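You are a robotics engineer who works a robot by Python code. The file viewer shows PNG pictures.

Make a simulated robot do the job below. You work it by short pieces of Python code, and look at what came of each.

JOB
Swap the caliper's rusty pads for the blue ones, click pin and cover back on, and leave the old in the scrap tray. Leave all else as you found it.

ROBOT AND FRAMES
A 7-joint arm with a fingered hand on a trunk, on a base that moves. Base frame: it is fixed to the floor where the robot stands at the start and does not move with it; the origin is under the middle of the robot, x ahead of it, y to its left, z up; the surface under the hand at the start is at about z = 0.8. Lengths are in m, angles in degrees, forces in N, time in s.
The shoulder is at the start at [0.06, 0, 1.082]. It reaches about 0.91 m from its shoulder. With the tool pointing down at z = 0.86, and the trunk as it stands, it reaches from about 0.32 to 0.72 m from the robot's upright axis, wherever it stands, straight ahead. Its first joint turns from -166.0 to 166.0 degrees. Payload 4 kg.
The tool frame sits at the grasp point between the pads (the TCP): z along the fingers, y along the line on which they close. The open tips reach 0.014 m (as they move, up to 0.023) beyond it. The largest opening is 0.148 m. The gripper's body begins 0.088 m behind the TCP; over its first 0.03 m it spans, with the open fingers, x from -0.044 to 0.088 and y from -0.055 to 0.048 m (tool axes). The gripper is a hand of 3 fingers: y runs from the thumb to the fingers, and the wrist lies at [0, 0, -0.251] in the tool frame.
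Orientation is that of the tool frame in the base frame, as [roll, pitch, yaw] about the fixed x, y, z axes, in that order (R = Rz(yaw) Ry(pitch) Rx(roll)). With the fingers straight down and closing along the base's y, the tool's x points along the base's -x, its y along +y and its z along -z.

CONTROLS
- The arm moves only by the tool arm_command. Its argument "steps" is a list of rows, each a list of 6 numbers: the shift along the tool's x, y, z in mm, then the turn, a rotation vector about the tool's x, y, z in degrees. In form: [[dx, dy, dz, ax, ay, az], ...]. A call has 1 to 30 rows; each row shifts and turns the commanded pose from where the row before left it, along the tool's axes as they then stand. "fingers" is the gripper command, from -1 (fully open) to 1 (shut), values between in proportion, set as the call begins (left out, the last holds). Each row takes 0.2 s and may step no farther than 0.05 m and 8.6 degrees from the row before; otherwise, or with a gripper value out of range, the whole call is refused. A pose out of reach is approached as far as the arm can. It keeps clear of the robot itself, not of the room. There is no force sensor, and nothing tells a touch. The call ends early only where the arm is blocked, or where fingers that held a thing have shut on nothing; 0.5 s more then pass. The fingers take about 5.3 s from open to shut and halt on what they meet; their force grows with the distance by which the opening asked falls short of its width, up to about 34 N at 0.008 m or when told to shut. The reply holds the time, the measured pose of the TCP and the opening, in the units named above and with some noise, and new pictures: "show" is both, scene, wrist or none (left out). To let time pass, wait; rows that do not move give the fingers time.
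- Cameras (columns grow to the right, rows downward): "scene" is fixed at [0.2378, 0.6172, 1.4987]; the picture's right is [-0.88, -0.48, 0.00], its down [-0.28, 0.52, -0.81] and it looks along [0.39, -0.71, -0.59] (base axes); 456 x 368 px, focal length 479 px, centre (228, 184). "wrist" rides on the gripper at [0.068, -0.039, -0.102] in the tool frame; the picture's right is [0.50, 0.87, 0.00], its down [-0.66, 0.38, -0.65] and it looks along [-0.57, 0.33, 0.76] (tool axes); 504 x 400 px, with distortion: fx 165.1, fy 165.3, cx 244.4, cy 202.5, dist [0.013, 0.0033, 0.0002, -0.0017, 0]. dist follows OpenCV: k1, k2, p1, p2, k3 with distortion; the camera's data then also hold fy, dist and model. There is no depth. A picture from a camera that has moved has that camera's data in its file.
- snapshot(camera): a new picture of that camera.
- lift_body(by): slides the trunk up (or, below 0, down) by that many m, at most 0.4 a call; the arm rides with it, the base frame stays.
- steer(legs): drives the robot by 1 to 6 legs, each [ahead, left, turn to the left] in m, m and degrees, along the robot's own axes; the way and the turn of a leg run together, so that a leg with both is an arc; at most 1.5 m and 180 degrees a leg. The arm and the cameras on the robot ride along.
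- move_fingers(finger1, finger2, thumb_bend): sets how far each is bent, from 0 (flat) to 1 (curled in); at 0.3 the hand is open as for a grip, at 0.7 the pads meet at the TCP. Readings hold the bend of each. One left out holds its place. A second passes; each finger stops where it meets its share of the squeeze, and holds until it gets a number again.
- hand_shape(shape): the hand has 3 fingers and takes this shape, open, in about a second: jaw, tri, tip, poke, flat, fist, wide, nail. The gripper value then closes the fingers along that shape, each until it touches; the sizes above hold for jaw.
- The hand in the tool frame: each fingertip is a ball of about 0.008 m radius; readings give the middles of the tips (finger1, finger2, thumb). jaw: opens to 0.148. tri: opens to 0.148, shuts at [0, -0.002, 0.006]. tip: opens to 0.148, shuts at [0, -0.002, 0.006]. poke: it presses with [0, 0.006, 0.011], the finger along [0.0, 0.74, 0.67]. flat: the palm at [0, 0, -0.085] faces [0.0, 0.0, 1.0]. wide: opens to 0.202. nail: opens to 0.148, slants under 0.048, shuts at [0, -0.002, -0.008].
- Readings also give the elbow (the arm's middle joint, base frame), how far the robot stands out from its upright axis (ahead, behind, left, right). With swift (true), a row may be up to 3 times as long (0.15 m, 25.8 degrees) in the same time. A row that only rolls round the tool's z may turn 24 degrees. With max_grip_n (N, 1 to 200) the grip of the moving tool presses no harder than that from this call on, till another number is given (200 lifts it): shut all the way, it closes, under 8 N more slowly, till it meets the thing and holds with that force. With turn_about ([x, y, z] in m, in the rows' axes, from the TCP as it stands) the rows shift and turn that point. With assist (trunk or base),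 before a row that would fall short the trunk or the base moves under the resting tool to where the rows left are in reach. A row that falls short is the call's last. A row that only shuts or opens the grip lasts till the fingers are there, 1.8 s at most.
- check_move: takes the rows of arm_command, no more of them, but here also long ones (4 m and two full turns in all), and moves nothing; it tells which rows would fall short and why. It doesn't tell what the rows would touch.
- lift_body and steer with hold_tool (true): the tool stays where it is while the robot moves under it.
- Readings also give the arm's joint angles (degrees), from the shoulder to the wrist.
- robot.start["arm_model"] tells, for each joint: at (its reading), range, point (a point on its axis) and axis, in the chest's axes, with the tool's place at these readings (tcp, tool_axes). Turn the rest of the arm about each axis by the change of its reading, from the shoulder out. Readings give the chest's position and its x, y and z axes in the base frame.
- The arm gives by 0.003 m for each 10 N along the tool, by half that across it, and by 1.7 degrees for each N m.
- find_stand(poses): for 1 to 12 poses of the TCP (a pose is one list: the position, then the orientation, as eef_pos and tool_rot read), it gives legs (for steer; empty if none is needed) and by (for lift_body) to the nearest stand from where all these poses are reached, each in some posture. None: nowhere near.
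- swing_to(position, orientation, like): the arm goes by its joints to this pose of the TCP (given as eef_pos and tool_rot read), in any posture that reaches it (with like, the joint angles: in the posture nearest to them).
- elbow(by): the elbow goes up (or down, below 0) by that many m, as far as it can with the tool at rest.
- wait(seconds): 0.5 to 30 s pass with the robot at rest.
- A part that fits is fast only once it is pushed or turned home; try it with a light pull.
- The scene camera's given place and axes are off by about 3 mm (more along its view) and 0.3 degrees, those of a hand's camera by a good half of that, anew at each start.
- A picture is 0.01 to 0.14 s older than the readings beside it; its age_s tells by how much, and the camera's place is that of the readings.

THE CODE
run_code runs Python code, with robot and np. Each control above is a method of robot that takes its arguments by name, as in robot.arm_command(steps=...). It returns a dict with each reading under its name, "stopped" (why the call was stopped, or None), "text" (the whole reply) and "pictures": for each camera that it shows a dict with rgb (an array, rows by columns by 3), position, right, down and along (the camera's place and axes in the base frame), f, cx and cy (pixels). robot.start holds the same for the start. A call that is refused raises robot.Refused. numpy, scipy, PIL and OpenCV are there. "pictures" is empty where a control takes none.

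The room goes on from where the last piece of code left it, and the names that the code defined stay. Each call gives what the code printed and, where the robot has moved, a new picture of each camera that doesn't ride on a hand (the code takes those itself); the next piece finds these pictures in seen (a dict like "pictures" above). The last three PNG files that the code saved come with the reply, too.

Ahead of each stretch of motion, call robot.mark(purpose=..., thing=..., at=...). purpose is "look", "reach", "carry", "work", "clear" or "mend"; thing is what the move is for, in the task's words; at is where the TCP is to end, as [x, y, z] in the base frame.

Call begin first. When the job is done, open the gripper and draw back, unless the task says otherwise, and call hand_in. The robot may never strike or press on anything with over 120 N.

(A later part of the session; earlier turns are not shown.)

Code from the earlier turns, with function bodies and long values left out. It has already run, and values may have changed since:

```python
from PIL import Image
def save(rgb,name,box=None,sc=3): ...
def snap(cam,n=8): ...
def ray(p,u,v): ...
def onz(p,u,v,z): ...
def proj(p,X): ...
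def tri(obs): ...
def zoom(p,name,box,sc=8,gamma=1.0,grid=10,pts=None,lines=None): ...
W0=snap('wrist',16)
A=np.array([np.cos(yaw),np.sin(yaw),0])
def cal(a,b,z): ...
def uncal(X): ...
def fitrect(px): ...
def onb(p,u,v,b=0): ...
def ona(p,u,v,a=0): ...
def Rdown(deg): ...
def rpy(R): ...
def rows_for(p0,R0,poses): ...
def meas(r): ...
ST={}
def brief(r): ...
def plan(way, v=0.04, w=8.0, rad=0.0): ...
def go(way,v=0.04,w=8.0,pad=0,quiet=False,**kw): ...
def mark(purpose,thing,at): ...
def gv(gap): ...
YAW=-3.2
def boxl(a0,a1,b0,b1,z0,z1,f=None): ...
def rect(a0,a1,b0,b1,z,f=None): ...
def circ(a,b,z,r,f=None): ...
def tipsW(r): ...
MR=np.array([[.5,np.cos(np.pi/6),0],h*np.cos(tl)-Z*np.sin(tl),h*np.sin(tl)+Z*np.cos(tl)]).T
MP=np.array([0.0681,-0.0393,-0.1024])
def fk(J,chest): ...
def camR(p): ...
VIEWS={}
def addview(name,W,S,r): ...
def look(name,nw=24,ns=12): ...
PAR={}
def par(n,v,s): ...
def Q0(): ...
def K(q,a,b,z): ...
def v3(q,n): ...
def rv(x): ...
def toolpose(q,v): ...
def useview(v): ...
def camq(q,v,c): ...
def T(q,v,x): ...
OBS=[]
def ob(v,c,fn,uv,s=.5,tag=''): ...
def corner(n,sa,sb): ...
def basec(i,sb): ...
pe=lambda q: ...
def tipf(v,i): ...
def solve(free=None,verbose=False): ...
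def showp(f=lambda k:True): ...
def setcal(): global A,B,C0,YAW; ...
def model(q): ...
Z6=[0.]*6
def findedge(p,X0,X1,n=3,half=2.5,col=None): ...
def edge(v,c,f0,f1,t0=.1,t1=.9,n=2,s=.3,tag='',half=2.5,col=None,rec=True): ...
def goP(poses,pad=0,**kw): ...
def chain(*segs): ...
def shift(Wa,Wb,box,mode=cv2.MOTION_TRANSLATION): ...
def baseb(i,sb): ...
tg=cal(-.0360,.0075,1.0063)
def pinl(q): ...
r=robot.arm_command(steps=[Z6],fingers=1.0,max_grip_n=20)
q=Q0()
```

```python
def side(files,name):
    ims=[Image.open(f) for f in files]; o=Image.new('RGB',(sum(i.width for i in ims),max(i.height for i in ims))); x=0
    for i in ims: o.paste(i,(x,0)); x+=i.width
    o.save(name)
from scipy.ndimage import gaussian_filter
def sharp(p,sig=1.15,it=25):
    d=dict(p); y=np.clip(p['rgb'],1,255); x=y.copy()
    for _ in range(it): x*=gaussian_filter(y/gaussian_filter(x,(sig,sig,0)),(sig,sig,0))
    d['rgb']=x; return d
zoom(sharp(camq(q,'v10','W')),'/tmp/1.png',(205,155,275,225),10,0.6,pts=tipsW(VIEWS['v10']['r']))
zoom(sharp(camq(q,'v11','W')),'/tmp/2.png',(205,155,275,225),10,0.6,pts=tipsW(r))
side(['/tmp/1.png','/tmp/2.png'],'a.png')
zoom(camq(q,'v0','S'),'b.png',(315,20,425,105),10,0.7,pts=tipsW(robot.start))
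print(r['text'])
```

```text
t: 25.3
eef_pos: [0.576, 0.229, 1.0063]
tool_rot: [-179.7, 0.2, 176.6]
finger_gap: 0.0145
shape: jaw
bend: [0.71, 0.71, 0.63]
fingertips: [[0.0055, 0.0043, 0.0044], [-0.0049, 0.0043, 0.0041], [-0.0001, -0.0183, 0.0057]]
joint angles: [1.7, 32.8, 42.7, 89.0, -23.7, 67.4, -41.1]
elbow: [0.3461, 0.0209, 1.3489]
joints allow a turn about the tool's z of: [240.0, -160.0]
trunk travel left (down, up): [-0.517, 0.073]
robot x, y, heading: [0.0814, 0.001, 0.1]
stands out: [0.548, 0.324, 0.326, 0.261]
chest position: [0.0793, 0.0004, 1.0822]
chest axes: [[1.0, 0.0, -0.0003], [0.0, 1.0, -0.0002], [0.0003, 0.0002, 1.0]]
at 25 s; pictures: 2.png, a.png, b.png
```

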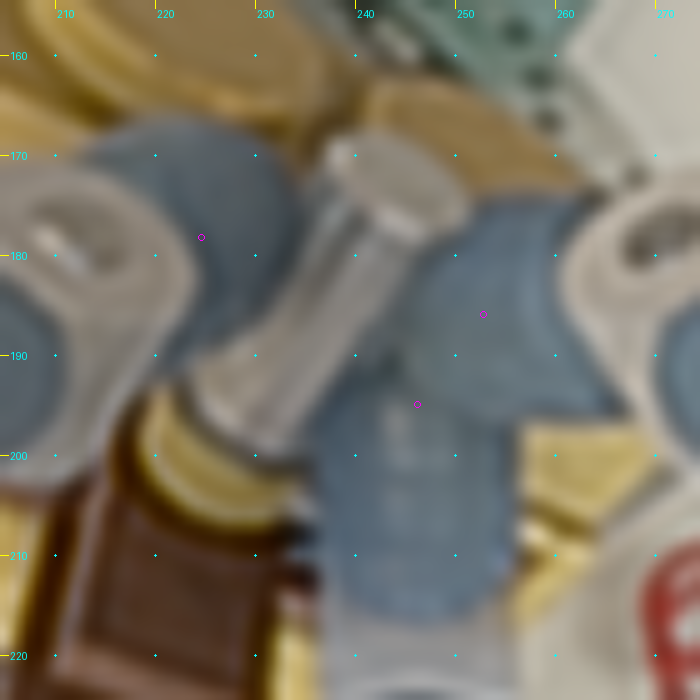

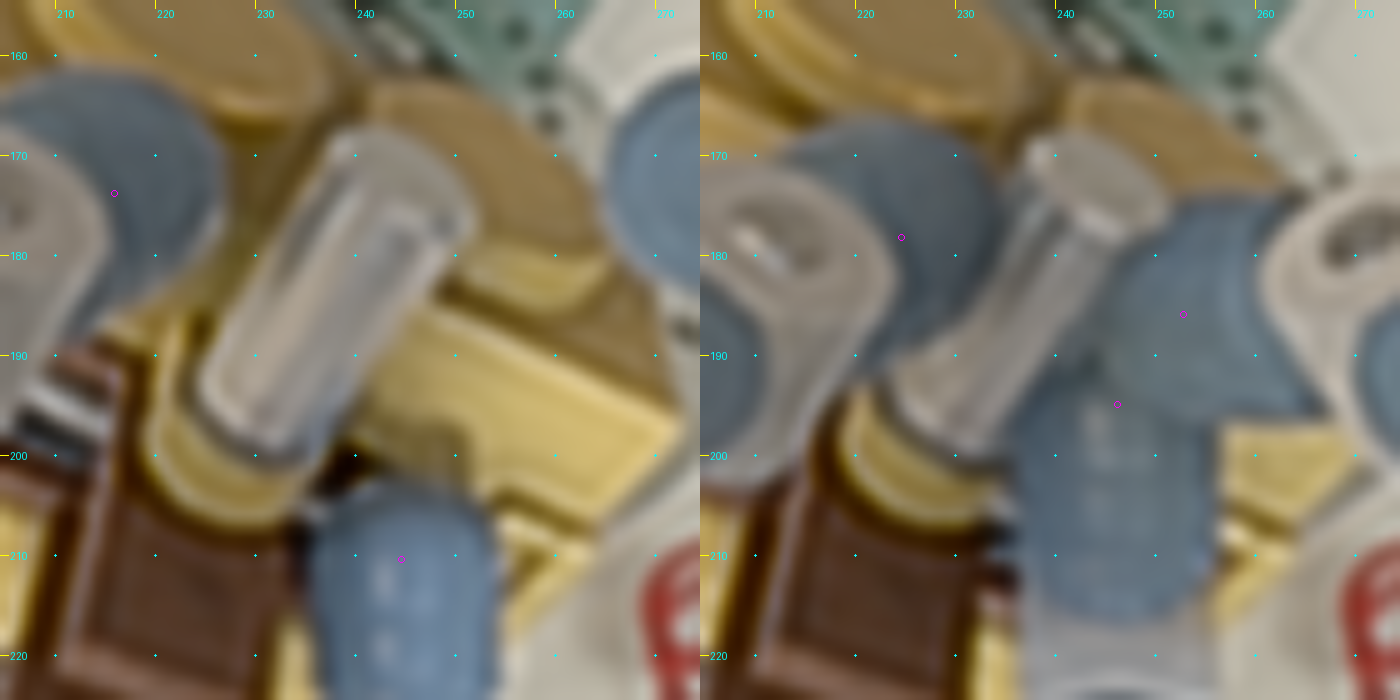

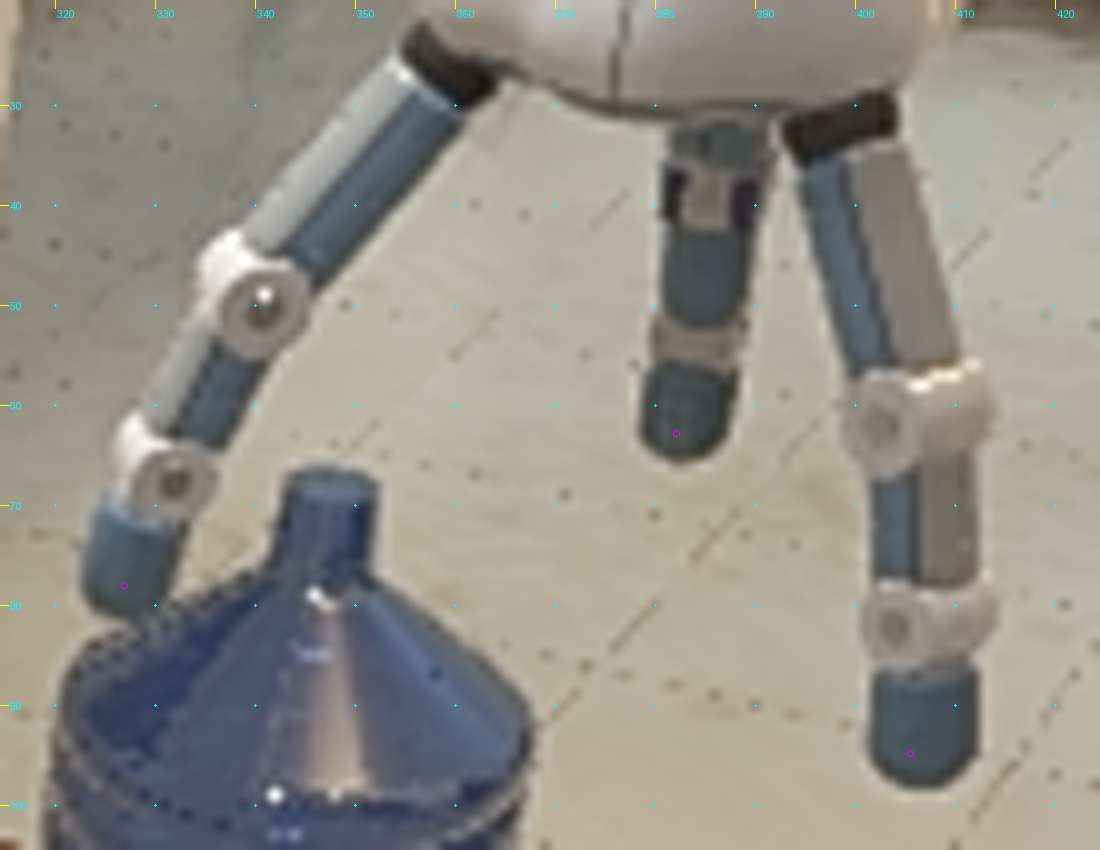

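```python
PIN0=(ST['p'].copy(),ST['R'].copy())
mark('work','pin',PIN0[0]-.06*A)
r=goP(chain(([(PIN0[0]-.010*A,None)],.003),([(PIN0[0]-.034*A,None)],.006)))
look('v12')
q=Q0()
zoom(sharp(camq(q,'v12','W')),'a.png',(185,150,285,250),10,0.6)
zoom(camq(q,'v12','S'),'b.png',(100,210,200,310),10,0.6)
print(shift(VIEWS['v11']['W'],VIEWS['v12']['W'],(228,172,248,196)))
```

```text
t 27.8 stop None p [0.5409 0.2315 1.0074] cal [-0.0704  0.0079  1.0074] rot [-179.8, 0.3, 176.7] gap 0.0142 bend [0.71, 0.71, 0.63]
  tips [[0.0061, 0.0032, 0.0036], [-0.0044, 0.0046, 0.0038], [-0.0006, -0.0194, 0.0051]] J [3.0, 27.9, 44.1, 96.3, -21.5, 64.4, -39.5] chest [0.0791, 0.0003, 1.0823]
  err mm [-0.4  0.4  1.1] deg [-0.22 -0.29 -0.04]
v12 eef [-0.0704  0.0079  1.0074] cam [-0.07    0.0066  1.008 ] fk [-0.07    0.007   1.0072] cmd [-0.07    0.0075  1.0063] rot [-179.84    0.25  176.72]
(array([-0.94, -0.35]), 0.982)
at 28 s; pictures: scene, a.png, b.png
```

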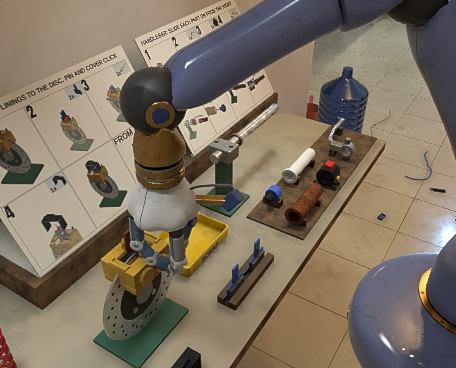

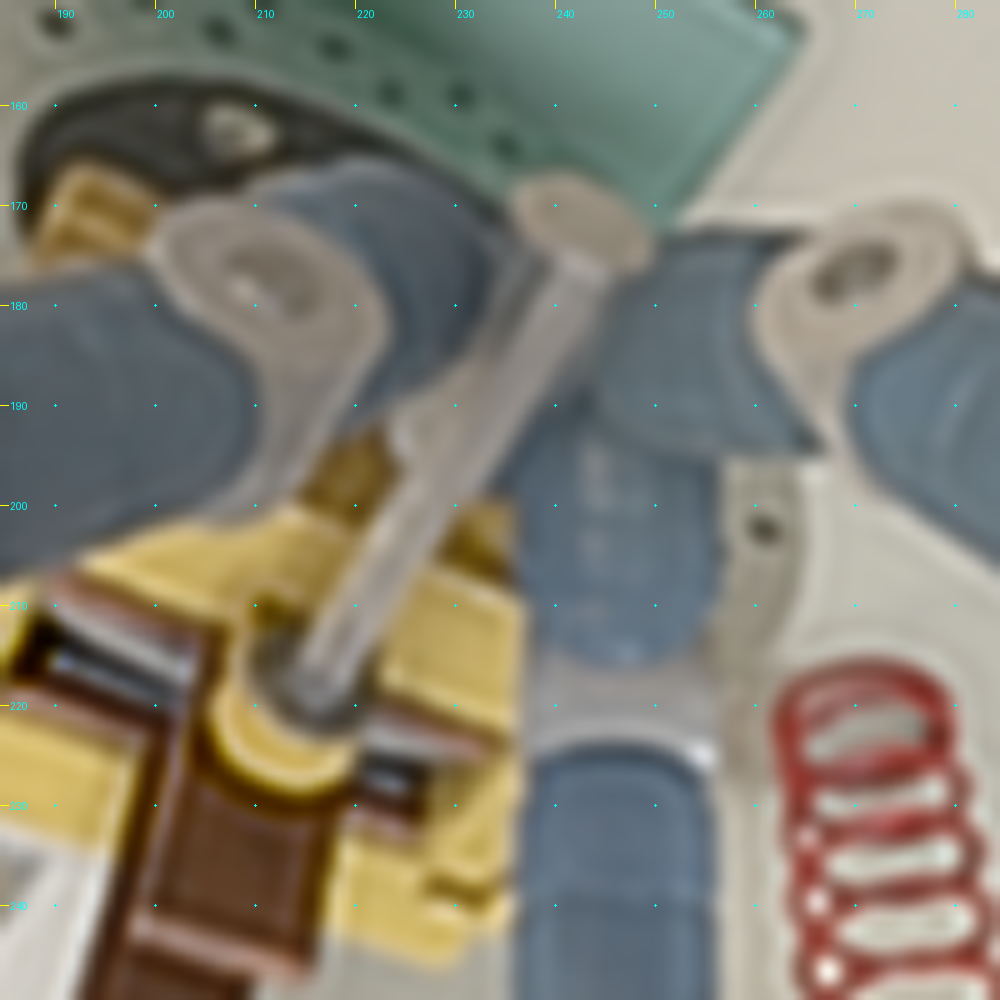

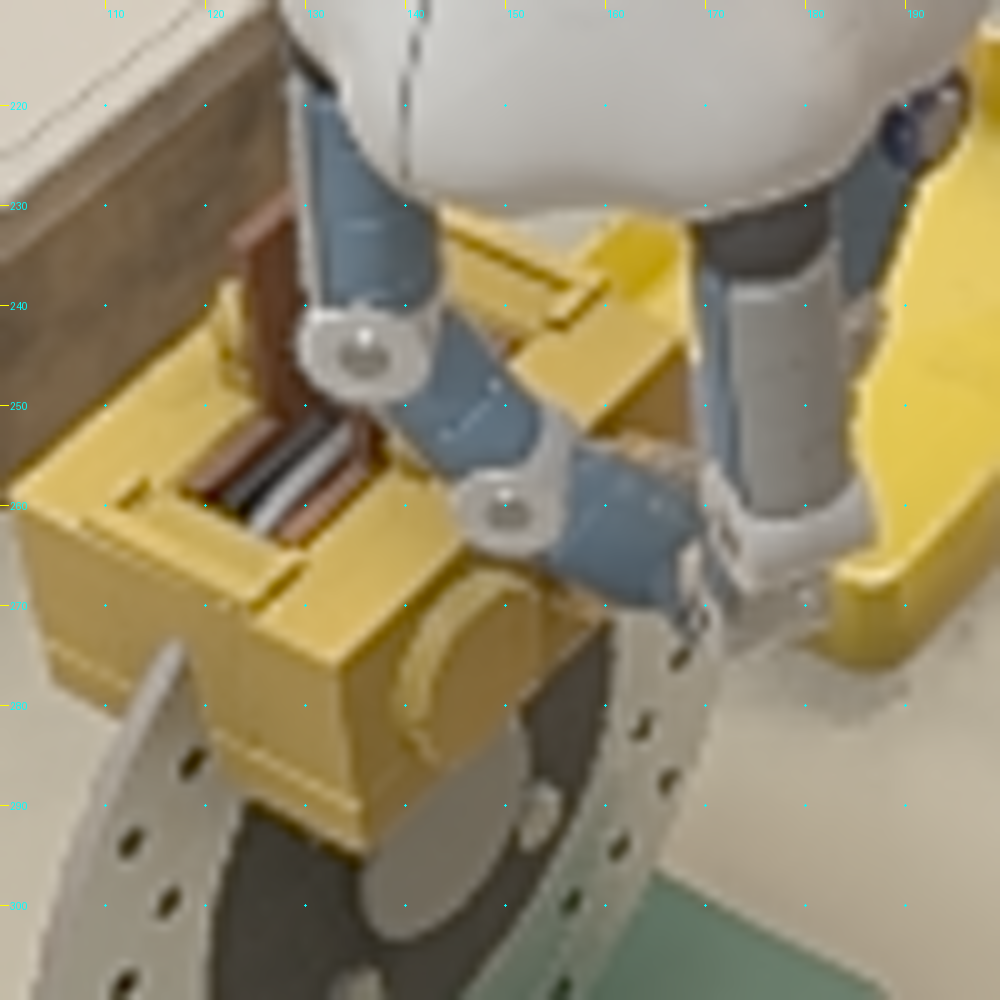

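```python
r=go([(PIN0[0]-.056*A,None)],v=.006)
look('v13')
q=Q0()
zoom(sharp(camq(q,'v13','W')),'a.png',(180,155,280,265),10,0.6)
zoom(camq(q,'v13','S'),'b.png',(100,210,200,310),10,0.6)
print(shift(VIEWS['v12']['W'],VIEWS['v13']['W'],(228,172,248,196)))
```

```text
t 29.3 stop None p [0.5184 0.2316 1.0061] cal [-0.0929  0.0067  1.0061] rot [-179.8, 0.3, 176.7] gap 0.0135 bend [0.71, 0.72, 0.63]
  tips [[0.0077, 0.0018, 0.0051], [-0.0023, 0.0037, 0.0029], [0.0003, -0.0192, 0.0057]] J [3.5, 25.0, 45.0, 100.7, -20.0, 62.4, -38.5] chest [0.0792, 0.0004, 1.0823]
  err mm [-1.  -0.8 -0.2] deg [-0.22 -0.29 -0.04]
v13 eef [-0.0929  0.0067  1.0061] cam [-0.0913  0.0074  1.0058] fk [-0.092   0.0073  1.0059] cmd [-0.092   0.0075  1.0063] rot [-179.84    0.26  176.69]
(array([-0.87, -0.76]), 0.962)
at 29 s; pictures: scene, a.png, b.png
```

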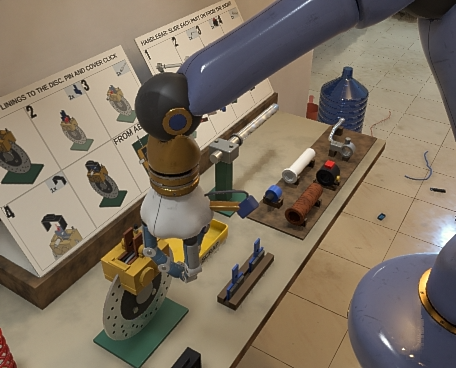

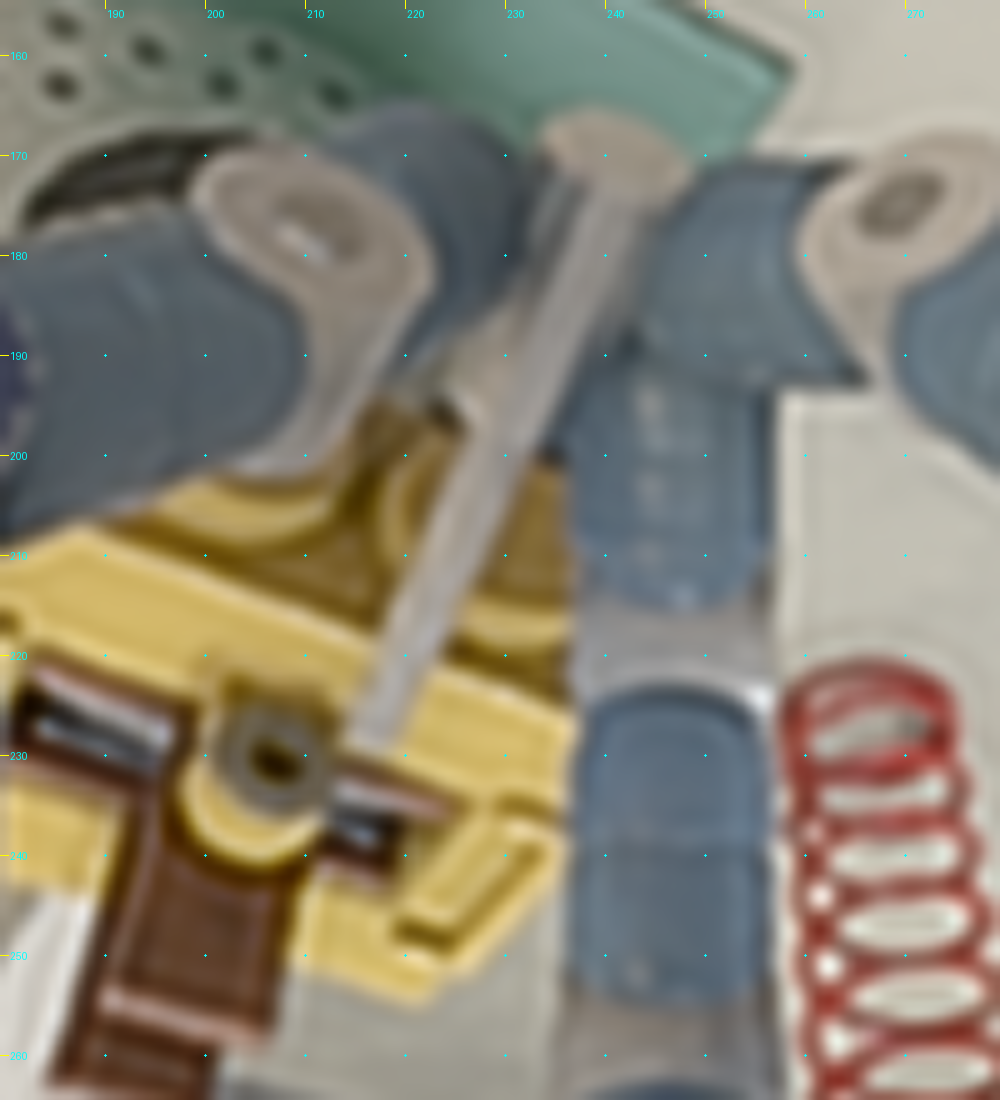

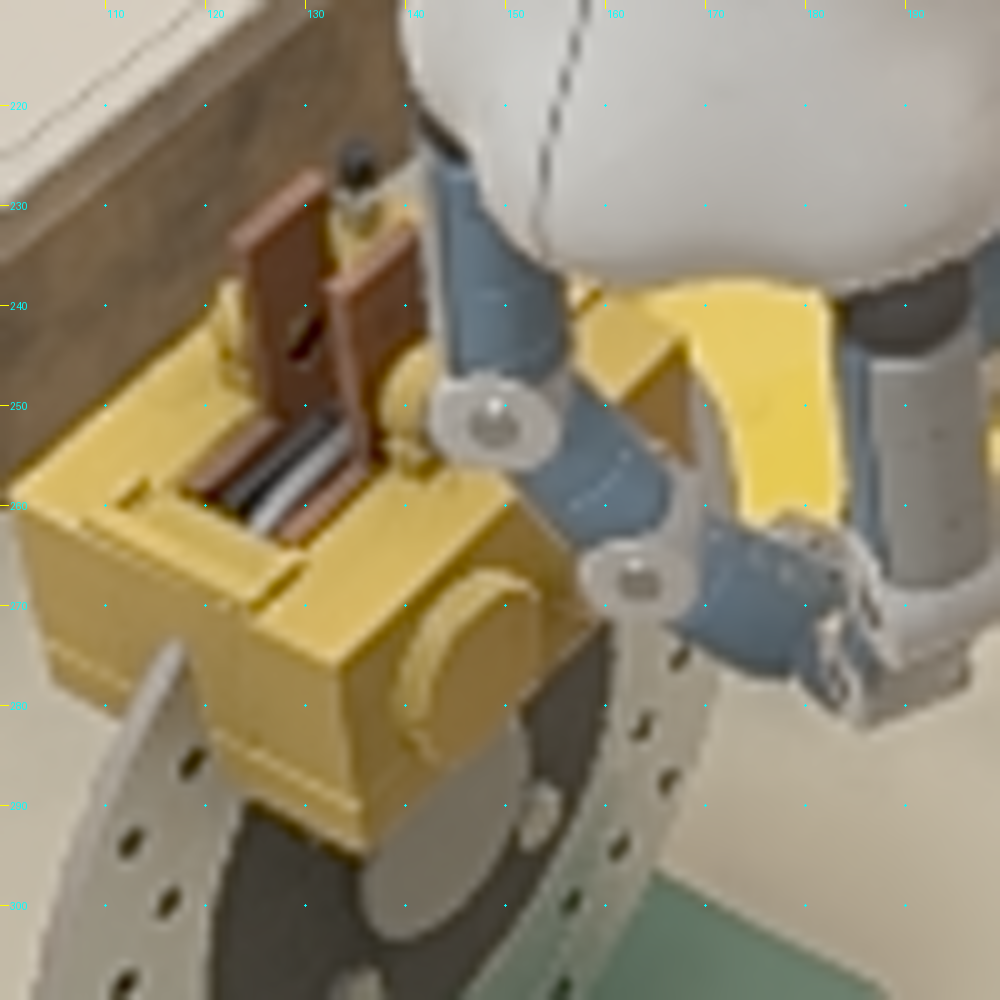

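```python
def toolcam(q=None):
    q=q or Q0(); R=rv(v3(q,'wr'))@MR; d=dict(W0); d.update(position=MP+v3(q,'w'),right=R[:,0],down=R[:,1],along=R[:,2]); return d
TC=toolcam()
for z in (.008,.010,.012): print('end',z,onz(TC,240.8,170.5,z),'v10',onz(TC,245,171.7,z))
for z in (-.002,.002,.006,.010): print('tip',z,onz(TC,216,229,z),'hole',onz(TC,207,230.3,z))
PINT=np.array([0.495,0.185,0.8165])
mark('carry','pin',PINT)
r=goP(chain(([(ST['p']-.012*A+[0,0,-.003],None),(np.array([.497,.22,.97]),None),(np.array([.495,.187,.88]),None),(PINT+[0,0,.012],None)],.03),([(PINT,None)],.006)))
look('v14')
q=Q0()
zoom(sharp(camq(q,'v14','W')),'a.png',(180,145,280,255),10,0.8)
zoom(camq(q,'v14','S'),'b.png',(160,270,260,368),10,0.7)
```

```text
end 0.008 [ 0.0109 -0.0106  0.008 ] v10 [ 0.0116 -0.0073  0.008 ]
end 0.01 [ 0.0099 -0.0101  0.01  ] v10 [ 0.0106 -0.0067  0.01  ]
end 0.012 [ 0.0089 -0.0096  0.012 ] v10 [ 0.0096 -0.0061  0.012 ]
tip -0.002 [-0.051  -0.0029 -0.002 ] hole [-0.0571 -0.0096 -0.002 ]
tip 0.002 [-0.0557 -0.0014  0.002 ] hole [-0.062  -0.0084  0.002 ]
tip 0.006 [-0.0603  0.      0.006 ] hole [-0.0668 -0.0072  0.006 ]
tip 0.01 [-0.0649  0.0015  0.01  ] hole [-0.0717 -0.006   0.01  ]
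t 32.2 stop None p [0.4953 0.186  0.8171] cal [-0.1134 -0.0402  0.8171] rot [-179.8, 0.3, 176.7] gap 0.0142 bend [0.7, 0.72, 0.63]
  tips [[0.0077, 0.0018, 0.0051], [-0.0023, 0.0037, 0.0029], [0.0004, -0.0202, 0.0055]] J [-1.7, 38.6, 31.2, 118.7, -37.5, 32.5, -26.8] chest [0.0792, 0.0003, 1.0822]
  err mm [0.3 1.  0.6] deg [-0.22 -0.29 -0.04]
v14 eef [-0.1134 -0.0402  0.8171] cam [-0.1145 -0.0407  0.8177] fk [-0.1143 -0.0413  0.8172] cmd [-0.1136 -0.0412  0.8165] rot [-179.77    0.21  176.63]
at 32 s; pictures: scene, a.png, b.png
```

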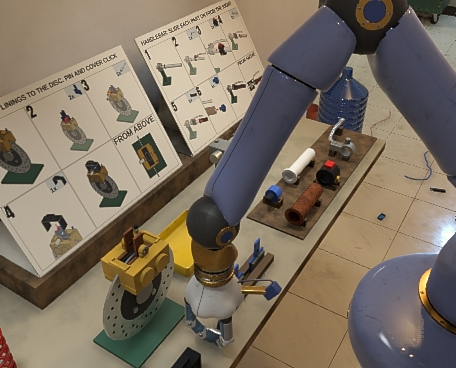

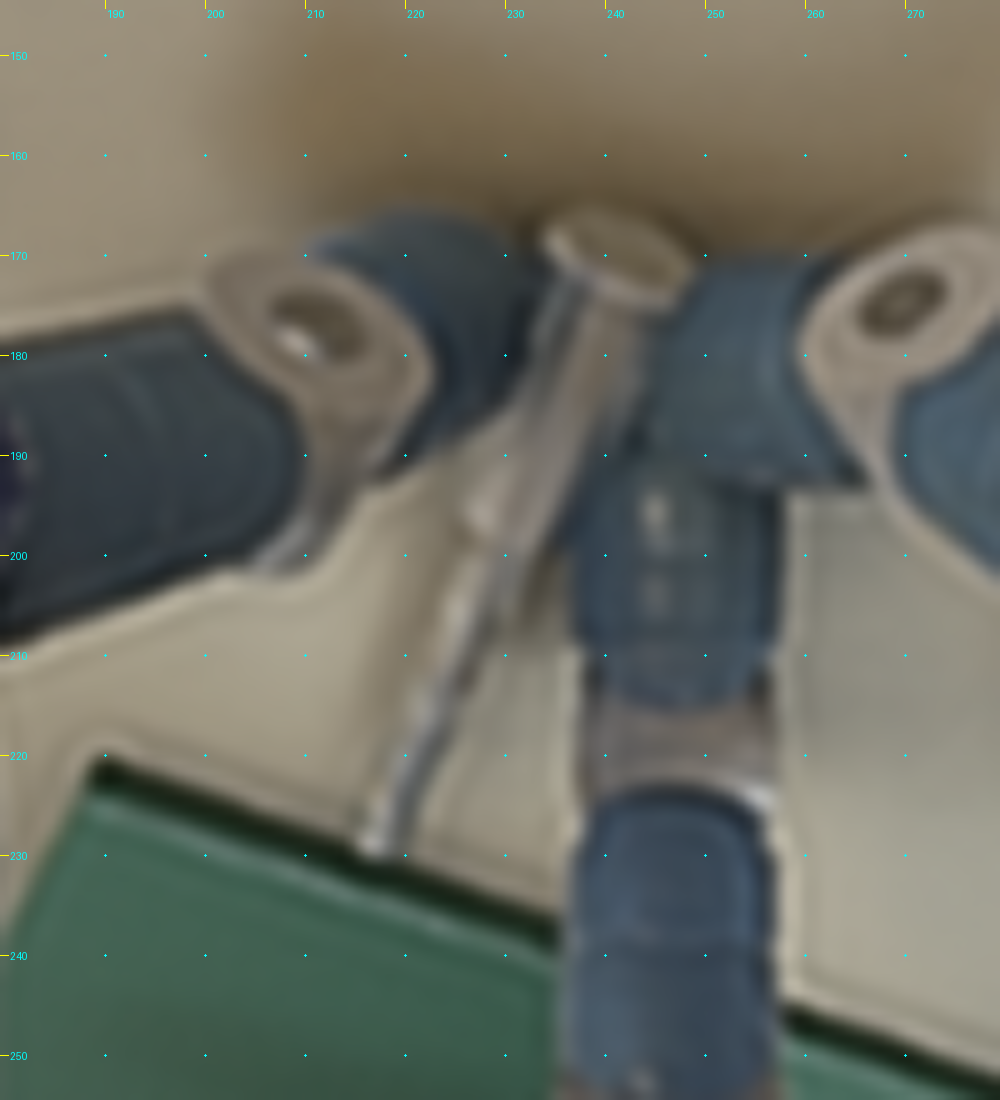

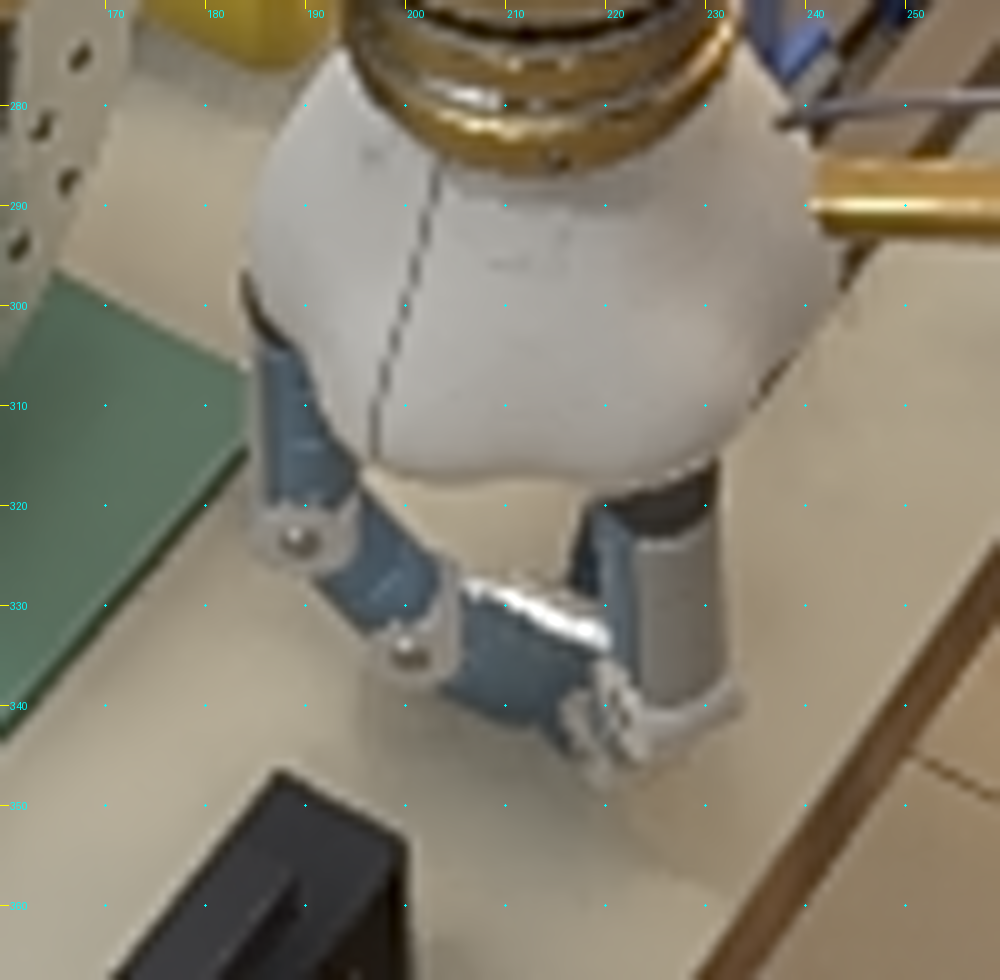

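```python
r=go([(PINT+[0,0,-.0012],None)],v=.003)
look('v15',12,4)
print(shift(VIEWS['v14']['W'],VIEWS['v15']['W'],(180,212,210,250)),shift(VIEWS['v14']['W'],VIEWS['v15']['W'],(228,165,248,196)))
mark('clear','pin',PINT+[0,0,.04])
r=robot.move_fingers(finger1=.63,finger2=.63,thumb_bend=.58); brief(r)
look('v16')
q=Q0()
zoom(sharp(camq(q,'v16','W')),'a.png',(180,145,280,255),10,0.8)
zoom(camq(q,'v16','S'),'b.png',(160,270,260,368),10,0.7)
```

```text
t 32.9 stop None p [0.4942 0.1844 0.8169] cal [-0.1144 -0.0418  0.8169] rot [-179.8, 0.3, 176.7] gap 0.0146 bend [0.7, 0.72, 0.63]
  tips [[0.0077, 0.0018, 0.0051], [-0.0023, 0.0037, 0.0029], [-0.0004, -0.0186, 0.0043]] J [-1.7, 38.6, 31.1, 118.8, -37.6, 32.4, -26.7] chest [0.0792, 0.0003, 1.0822]
  err mm [-0.8 -0.6  1.6] deg [-0.22 -0.29 -0.04]
v15 eef [-0.1144 -0.0418  0.8169] cam [-0.1144 -0.0411  0.8165] fk [-0.1144 -0.0422  0.8167] cmd [-0.1136 -0.0412  0.8153] rot [-179.79    0.26  176.72]
(array([0.08, 0.69]), 0.999) (array([0.13, 0.07]), 0.998)
t 34.0 stop None p [0.4942 0.1844 0.8169] cal [-0.1144 -0.0418  0.8169] rot [-179.8, 0.3, 176.7] gap 0.0303 bend [0.63, 0.63, 0.57]
  tips [[0.0178, 0.0098, 0.0062], [-0.0179, 0.0101, 0.0066], [-0.0005, -0.0321, 0.0055]] J [-1.7, 38.6, 31.1, 118.8, -37.6, 32.4, -26.7] chest [0.0792, 0.0003, 1.0822]
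  err mm [-0.8 -0.6  1.6] deg [-0.22 -0.29 -0.04]
v16 eef [-0.1144 -0.0418  0.8169] cam [-0.1144 -0.0411  0.8166] fk [-0.1144 -0.0422  0.8167] cmd [-0.1136 -0.0412  0.8153] rot [-179.79    0.26  176.72]
at 34 s; pictures: scene, a.png, b.png
```

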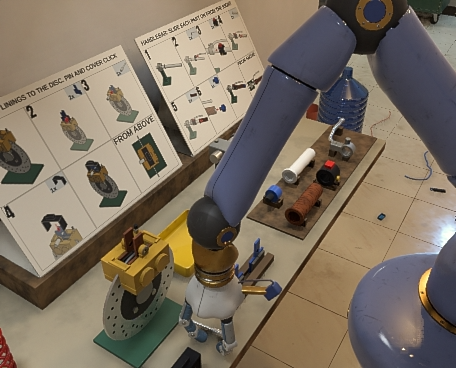

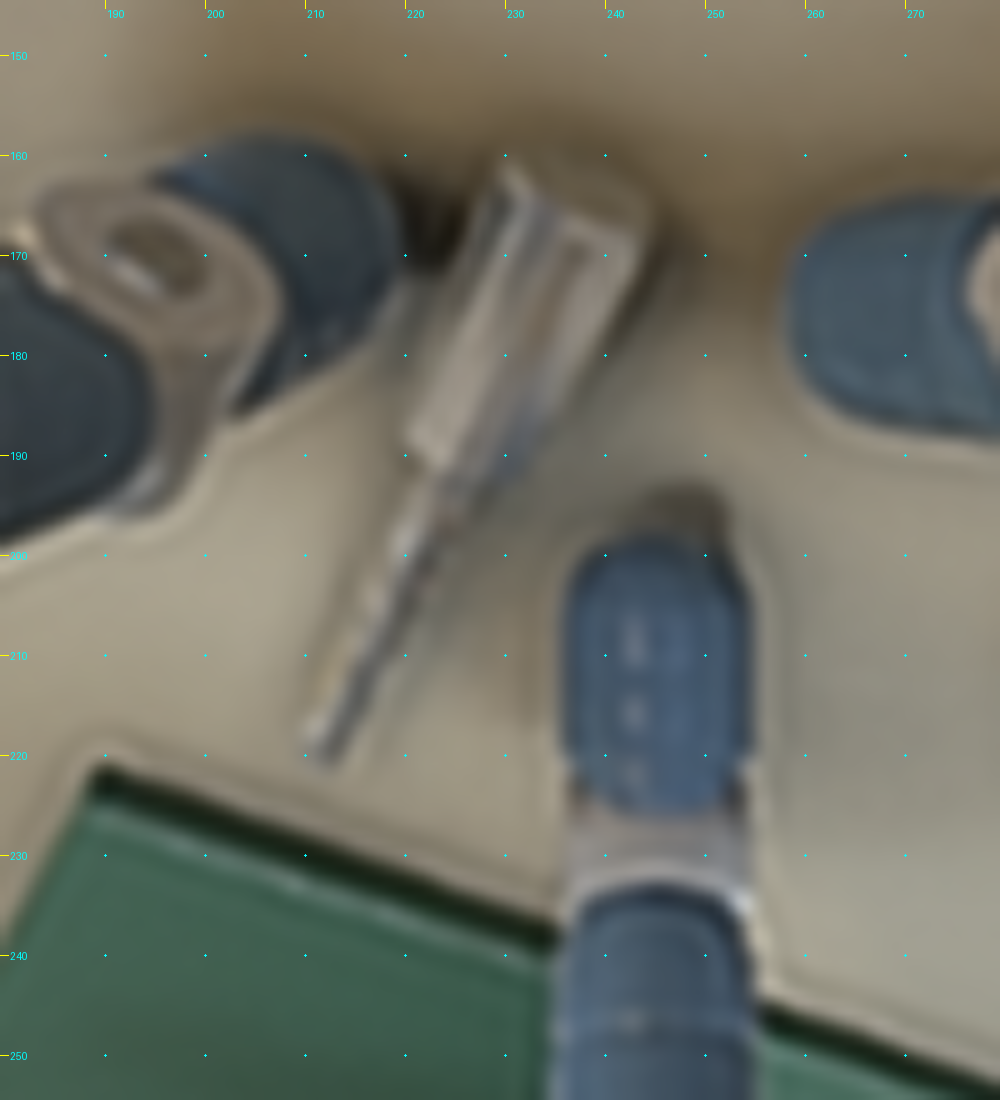

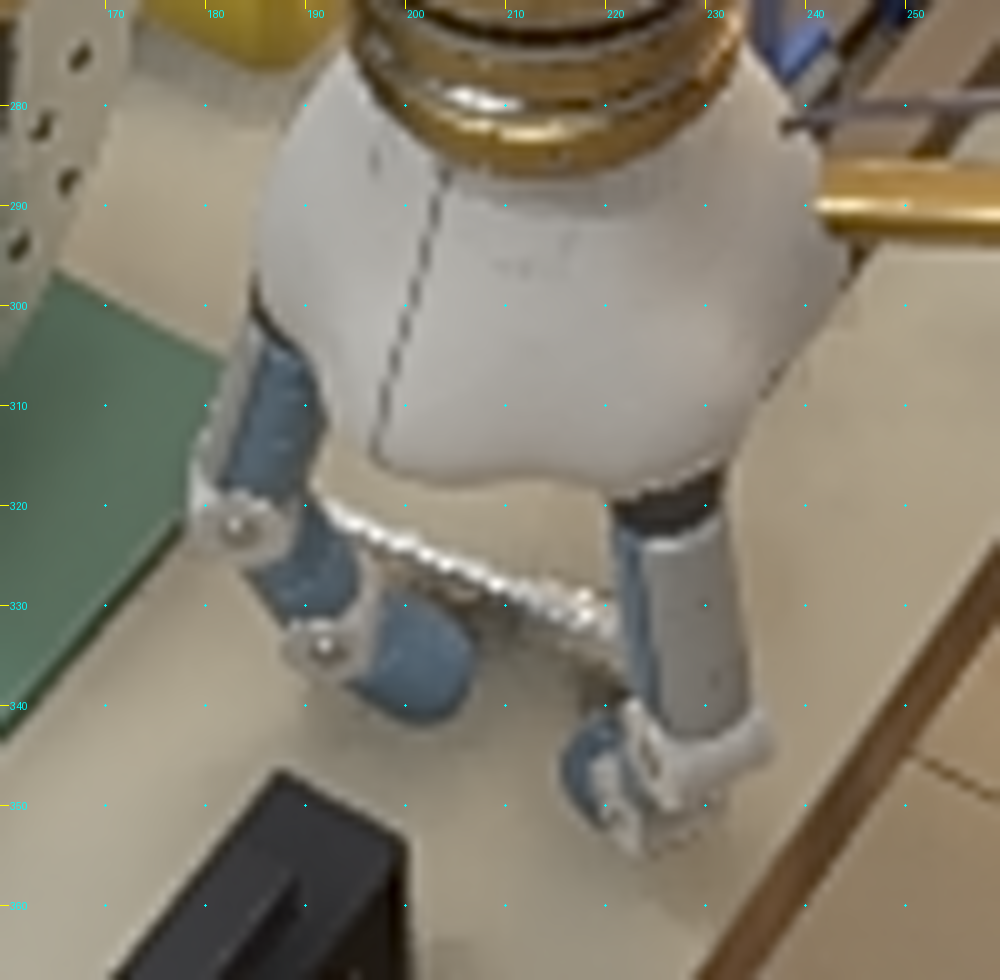

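```python
for n,v in dict(en_a=-.0105,ef_a=.0105,en_b=0,ef_b=0,e_hb=.009,e_z=1.024,hole_a=-.0215,hole_z=.998).items(): par(n,v,.004)
def ear(n,sb): return lambda q:K(q,q['e%s_a'%n],q['e%s_b'%n]+sb*q['e_hb'],q['e_z'])
for v,n,L,R_ in [('v13','n',(189.3,254.3),(206.3,258.7)),('v12','n',(198,241.5),(215.5,247)),('v10','n',(211,219.7),(231,227)),('v10','f',(202.7,233),(221,239)),('v9','n',(215.7,190.3),(232,197)),('v9','f',(209,203.3),(224,209))]:
    ob(v,'W',ear(n,-1),L,.6,'ear');ob(v,'W',ear(n,1),R_,.6,'ear')
for n,P_,M_ in [('n',(133.2,238.3),(141,232.3)),('f',(123.5,233.8),(131.6,227))]:
    ob('v0','S',ear(n,1),P_,.4,'ear');ob('v0','S',ear(n,-1),M_,.4,'ear')
hole=lambda q:K(q,q['hole_a'],0,q['hole_z'])
ob('v13','W',hole,(207,230.3),.4,'hole')
ob('v10','W',corner('bod',-1,1),(272.5,196.5),.7,'bod');ob('v13','W',corner('bod',-1,-1),(171,202),50,'dummy');OBS.pop()
ob('v10','W',baseb(0,1),(276,137.5),.7,'base');ob('v12','W',baseb(0,1),(265.3,152.3),.7,'base');ob('v13','W',baseb(0,1),(259.3,161),.7,'base');ob('v16','W',baseb(0,-1),(189,220.5),.6,'base')
solve()
edge('v10','W',corner('bod',-1,1),corner('bod',-1,-1),.04,.22,n=1,tag='bod a0')
edge('v10','W',corner('bod',-1,1),corner('bod',1,1),.04,.3,n=1,tag='bod b1',col=[1,0,-1])
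edge('v13','W',corner('bod',-1,1),corner('bod',-1,-1),.3,.65,n=2,tag='bod a0')
edge('v12','W',corner('bod',-1,1),corner('bod',-1,-1),.2,.28,n=1,tag='bod a0')
for v in ('v10','v12','v13'):
    edge(v,'W',baseb(0,1),baseb(0,-1),.05,.95,n=3,tag='base a0')
    edge(v,'W',basec(0,1),basec(1,1),.04,.2,n=1,tag='base b1')
    edge(v,'W',basec(0,-1),basec(1,-1),.06,.3,n=1,tag='base b0')
edge('v16','W',baseb(0,-1),baseb(0,1),.03,.35,n=2,tag='base a0');edge('v16','W',baseb(0,-1),baseb(0,1),.65,.95,n=2,tag='base a0')
edge('v16','W',basec(0,-1),basec(1,-1),.03,.2,n=1,tag='base b0')
solve(); showp(lambda k:k[0]!='v' or '_r' not in k); setcal()
q=Q0(); Sc=camq(q,'v13','S')
zoom(Sc,'a.png',(105,220,150,275),20,0.6,grid=5)
Sc=camq(q,'v9','S')
zoom(Sc,'b.png',(105,220,150,275),20,0.6,grid=5)
for n,uv in dict(pk_far=(117.3,258.5),pk_near=(129.5,264.3),rimo_n=(124.3,270),rimo_f=(107.5,261.5),rimi_n=(130,265.5)).items(): print(n,uncal(onz(Sc,*uv,q['bod_z'])))
print('far hole',onb(Sc,130,243.2,0))
```

```text
cost 124.9 n 197
no edge v12 W bod a0
cost 138.4 n 221
sx -1.12±2.09; srx -0.19±0.12; wx 1.12±0.46; wrx -0.03±0.07; sy -1.22±2.23; sry 0.21±0.12; wy -2.13±0.38; wry 0.07±0.09; sz -1.60±1.31; srz -0.13±0.18; wz -3.55±0.64; wrz -0.02±0.12; cx 610.49±0.29; cy 220.11±0.26; cyaw -3.34±0.15; cov_a 12.50±0.19; cov_b 35.72±0.18; cov_z 1028.39±0.65; rib_a 5.71±0.29; rib_b 14.70±0.30; rib_z 1039.39±0.72; bod_a 31.71±0.13; bod_b 40.30±0.20; bod_z 987.02±0.64; ba0 -40.32±0.28; ba1 59.87±0.37; bb 69.95±0.21; bz 805.95±0.90; pin_a0 -47.40±0.56; pin_z 997.69±1.13; v0_x -0.01±0.49; v0_y 0.09±0.50; v0_z 0.09±0.50; v2_x 0.26±0.28; v2_y -0.79±0.31; v2_z -0.02±0.40; v3_x 0.27±0.28; v3_y 0.12±0.29; v3_z 0.13±0.39; v4_x -0.45±0.28; v4_y 0.43±0.29; v4_z -0.22±0.39; v5_x -0.21±0.29; v5_y 0.55±0.32; v5_z -0.17±0.46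; tz 801.37±0.68; v9_x -0.06±0.31; v9_y 0.24±0.28; v9_z -0.58±0.44; v6_x -0.08±0.33; v6_y 0.29±0.31; v6_z -0.14±0.37; v7_x 0.13±0.33; v7_y 0.01±0.30; v7_z 0.08±0.37; en_a -9.35±0.45; ef_a 9.36±0.49; en_b -0.46±0.27; ef_b -0.52±0.31; e_hb 8.63±0.15; e_z 1022.94±0.66; hole_a -20.07±1.85; hole_z 997.39±1.58; v13_x 0.29±0.33; v13_y 0.00±0.29; v13_z 0.56±0.39; v12_x 0.05±0.30; v12_y -0.47±0.31; v12_z 0.02±0.34; v10_x -0.23±0.29; v10_y -0.09±0.27; v10_z -0.07±0.32; v16_x -0.03±0.36; v16_y -0.23±0.33; v16_z -0.04±0.34
pk_far [0.011  0.0265 0.987 ]
pk_near [-0.0123  0.0259  0.987 ]
rimo_n [-0.0135  0.0386  0.987 ]
rimo_f [0.019  0.0389 0.987 ]
rimi_n [-0.0145  0.0274  0.987 ]
far hole [ 0.0078 -0.      0.9986]
at 34 s; pictures: a.png, b.png
```

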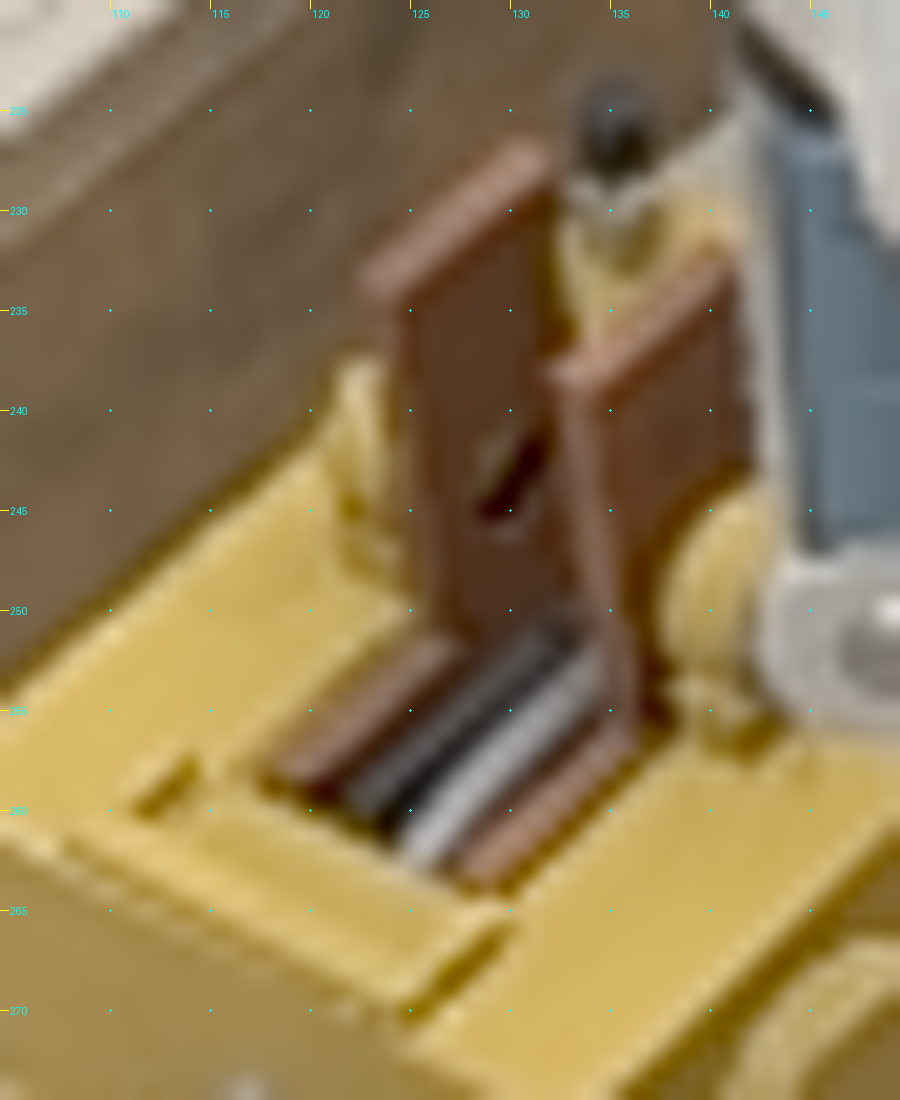

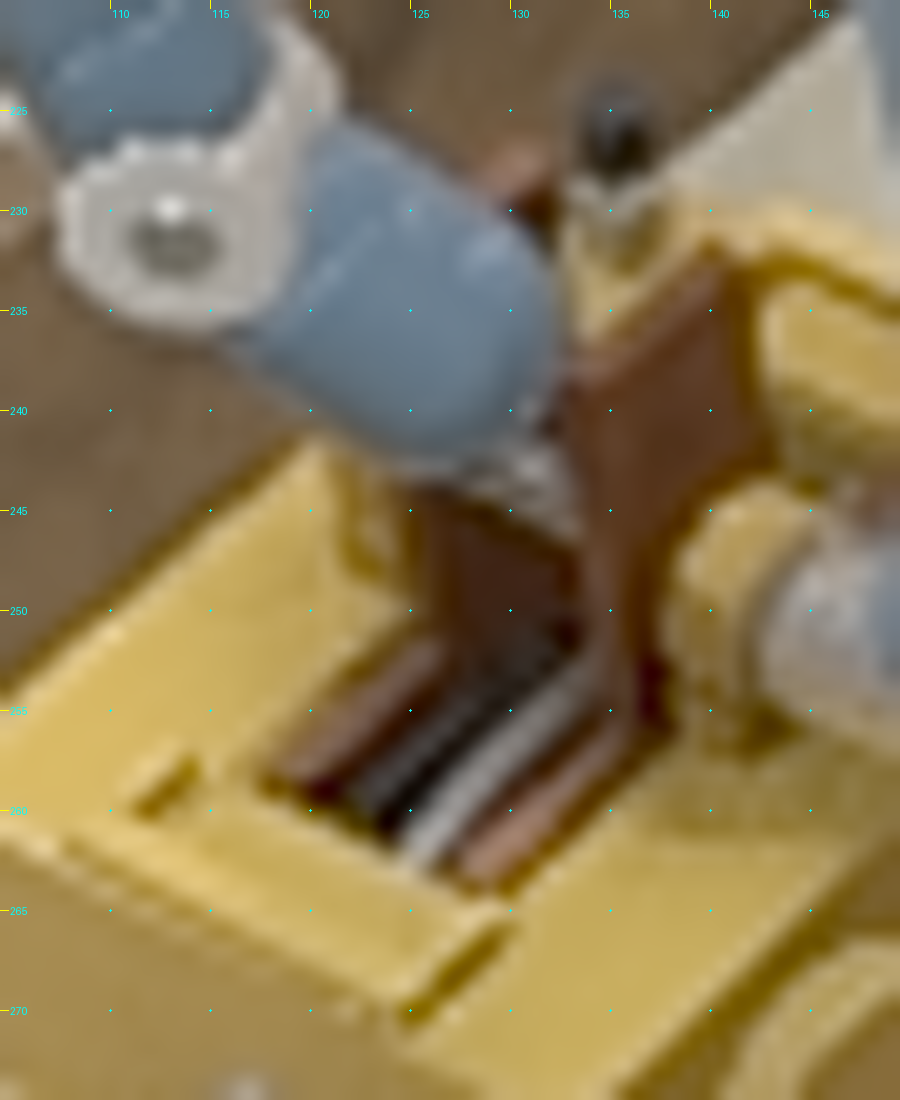

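```python
q=Q0()
X,e=tri([(camq(q,'v0','S'),135,225),(camq(q,'v2','W'),244,180.5)]); print('nipple',uncal(X),e)
X,e=tri([(camq(q,'v0','S'),214,158.5),(camq(q,'v0','W'),235,232.5)]); print('stub',X,e)
X,e=tri([(camq(q,'v0','S'),187.5,208.8),(camq(q,'v2','W'),229,218)]); print('tray far corner',X,e)
X,e=tri([(camq(q,'v0','S'),227.5,225.5),(camq(q,'v2','W'),197.5,206)]); print('tray near corner',X,e)
print(onz(camq(q,'v0','S'),187,268.5,X[2]))
tg=cal(-.00935,.0110,1.0195)
mark('reach','near rusty pad',tg)
ps=chain(([(PINT+[0,0,.02],None)],.012),([(np.array([.50,.20,.99]),None),(np.array([.52,.215,1.04]),None),(np.array([.56,.228,1.06]),None),(tg+[-.008,0,.04],None),(tg+[0,0,.028],None)],.035))
r=goP(ps)
look('v17')
q=Q0()
def earl(q):
    f=lambda a,b,z:K(q,a,b,z); L=[]
    for n in 'nf': L+=rect(q['e%s_a'%n]-.002,q['e%s_a'%n]+.002,q['e%s_b'%n]-q['e_hb'],q['e%s_b'%n]+q['e_hb'],q['e_z'],f)
    return L+rect(-q['bod_a'],q['bod_a'],-q['bod_b'],q['bod_b'],q['bod_z'],f)
zoom(sharp(camq(q,'v17','W')),'a.png',(190,110,300,220),9,0.7,lines=earl(q))
zoom(camq(q,'v17','S'),'b.png',(90,200,240,368),6,0.7,pts=tipsW(r))
```

```text
nipple [ 0.0228 -0.0299  1.0057] [array([-0.,  0.]), array([-0.1,  0. ])]
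stub [ 0.6685 -0.118   0.9442] [array([-0.4, -0.7]), array([ 0.3, -0.5])]
tray far corner [ 0.7022 -0.0572  0.8324] [array([-0.5,  1.1]), array([-0.3,  0.8])]
tray near corner [ 0.602  -0.0572  0.827 ] [array([-0.4,  0.9]), array([-0.3,  0.6])]
[0.6107 0.0867 0.827 ]
t 36.9 stop None p [0.6013 0.23   1.0492] cal [-0.0098  0.0093  1.0492] rot [-179.7, 0.1, 176.7] gap 0.0303 bend [0.63, 0.63, 0.57]
  tips [[0.0178, 0.0098, 0.0062], [-0.0179, 0.0101, 0.0066], [-0.0005, -0.0321, 0.0055]] J [1.1, 35.4, 44.3, 77.5, -24.8, 76.9, -43.3] chest [0.0792, 0.0005, 1.0822]
  err mm [-0.5 -1.6  1.7] deg [-0.31 -0.08 -0.04]
v17 eef [-0.0098  0.0093  1.0492] cam [-0.0091  0.0097  1.0487] fk [-0.0093  0.01    1.0484] cmd [-0.0093  0.011   1.0475] rot [-179.77    0.11  176.69]
at 37 s; pictures: scene, a.png, b.png
```

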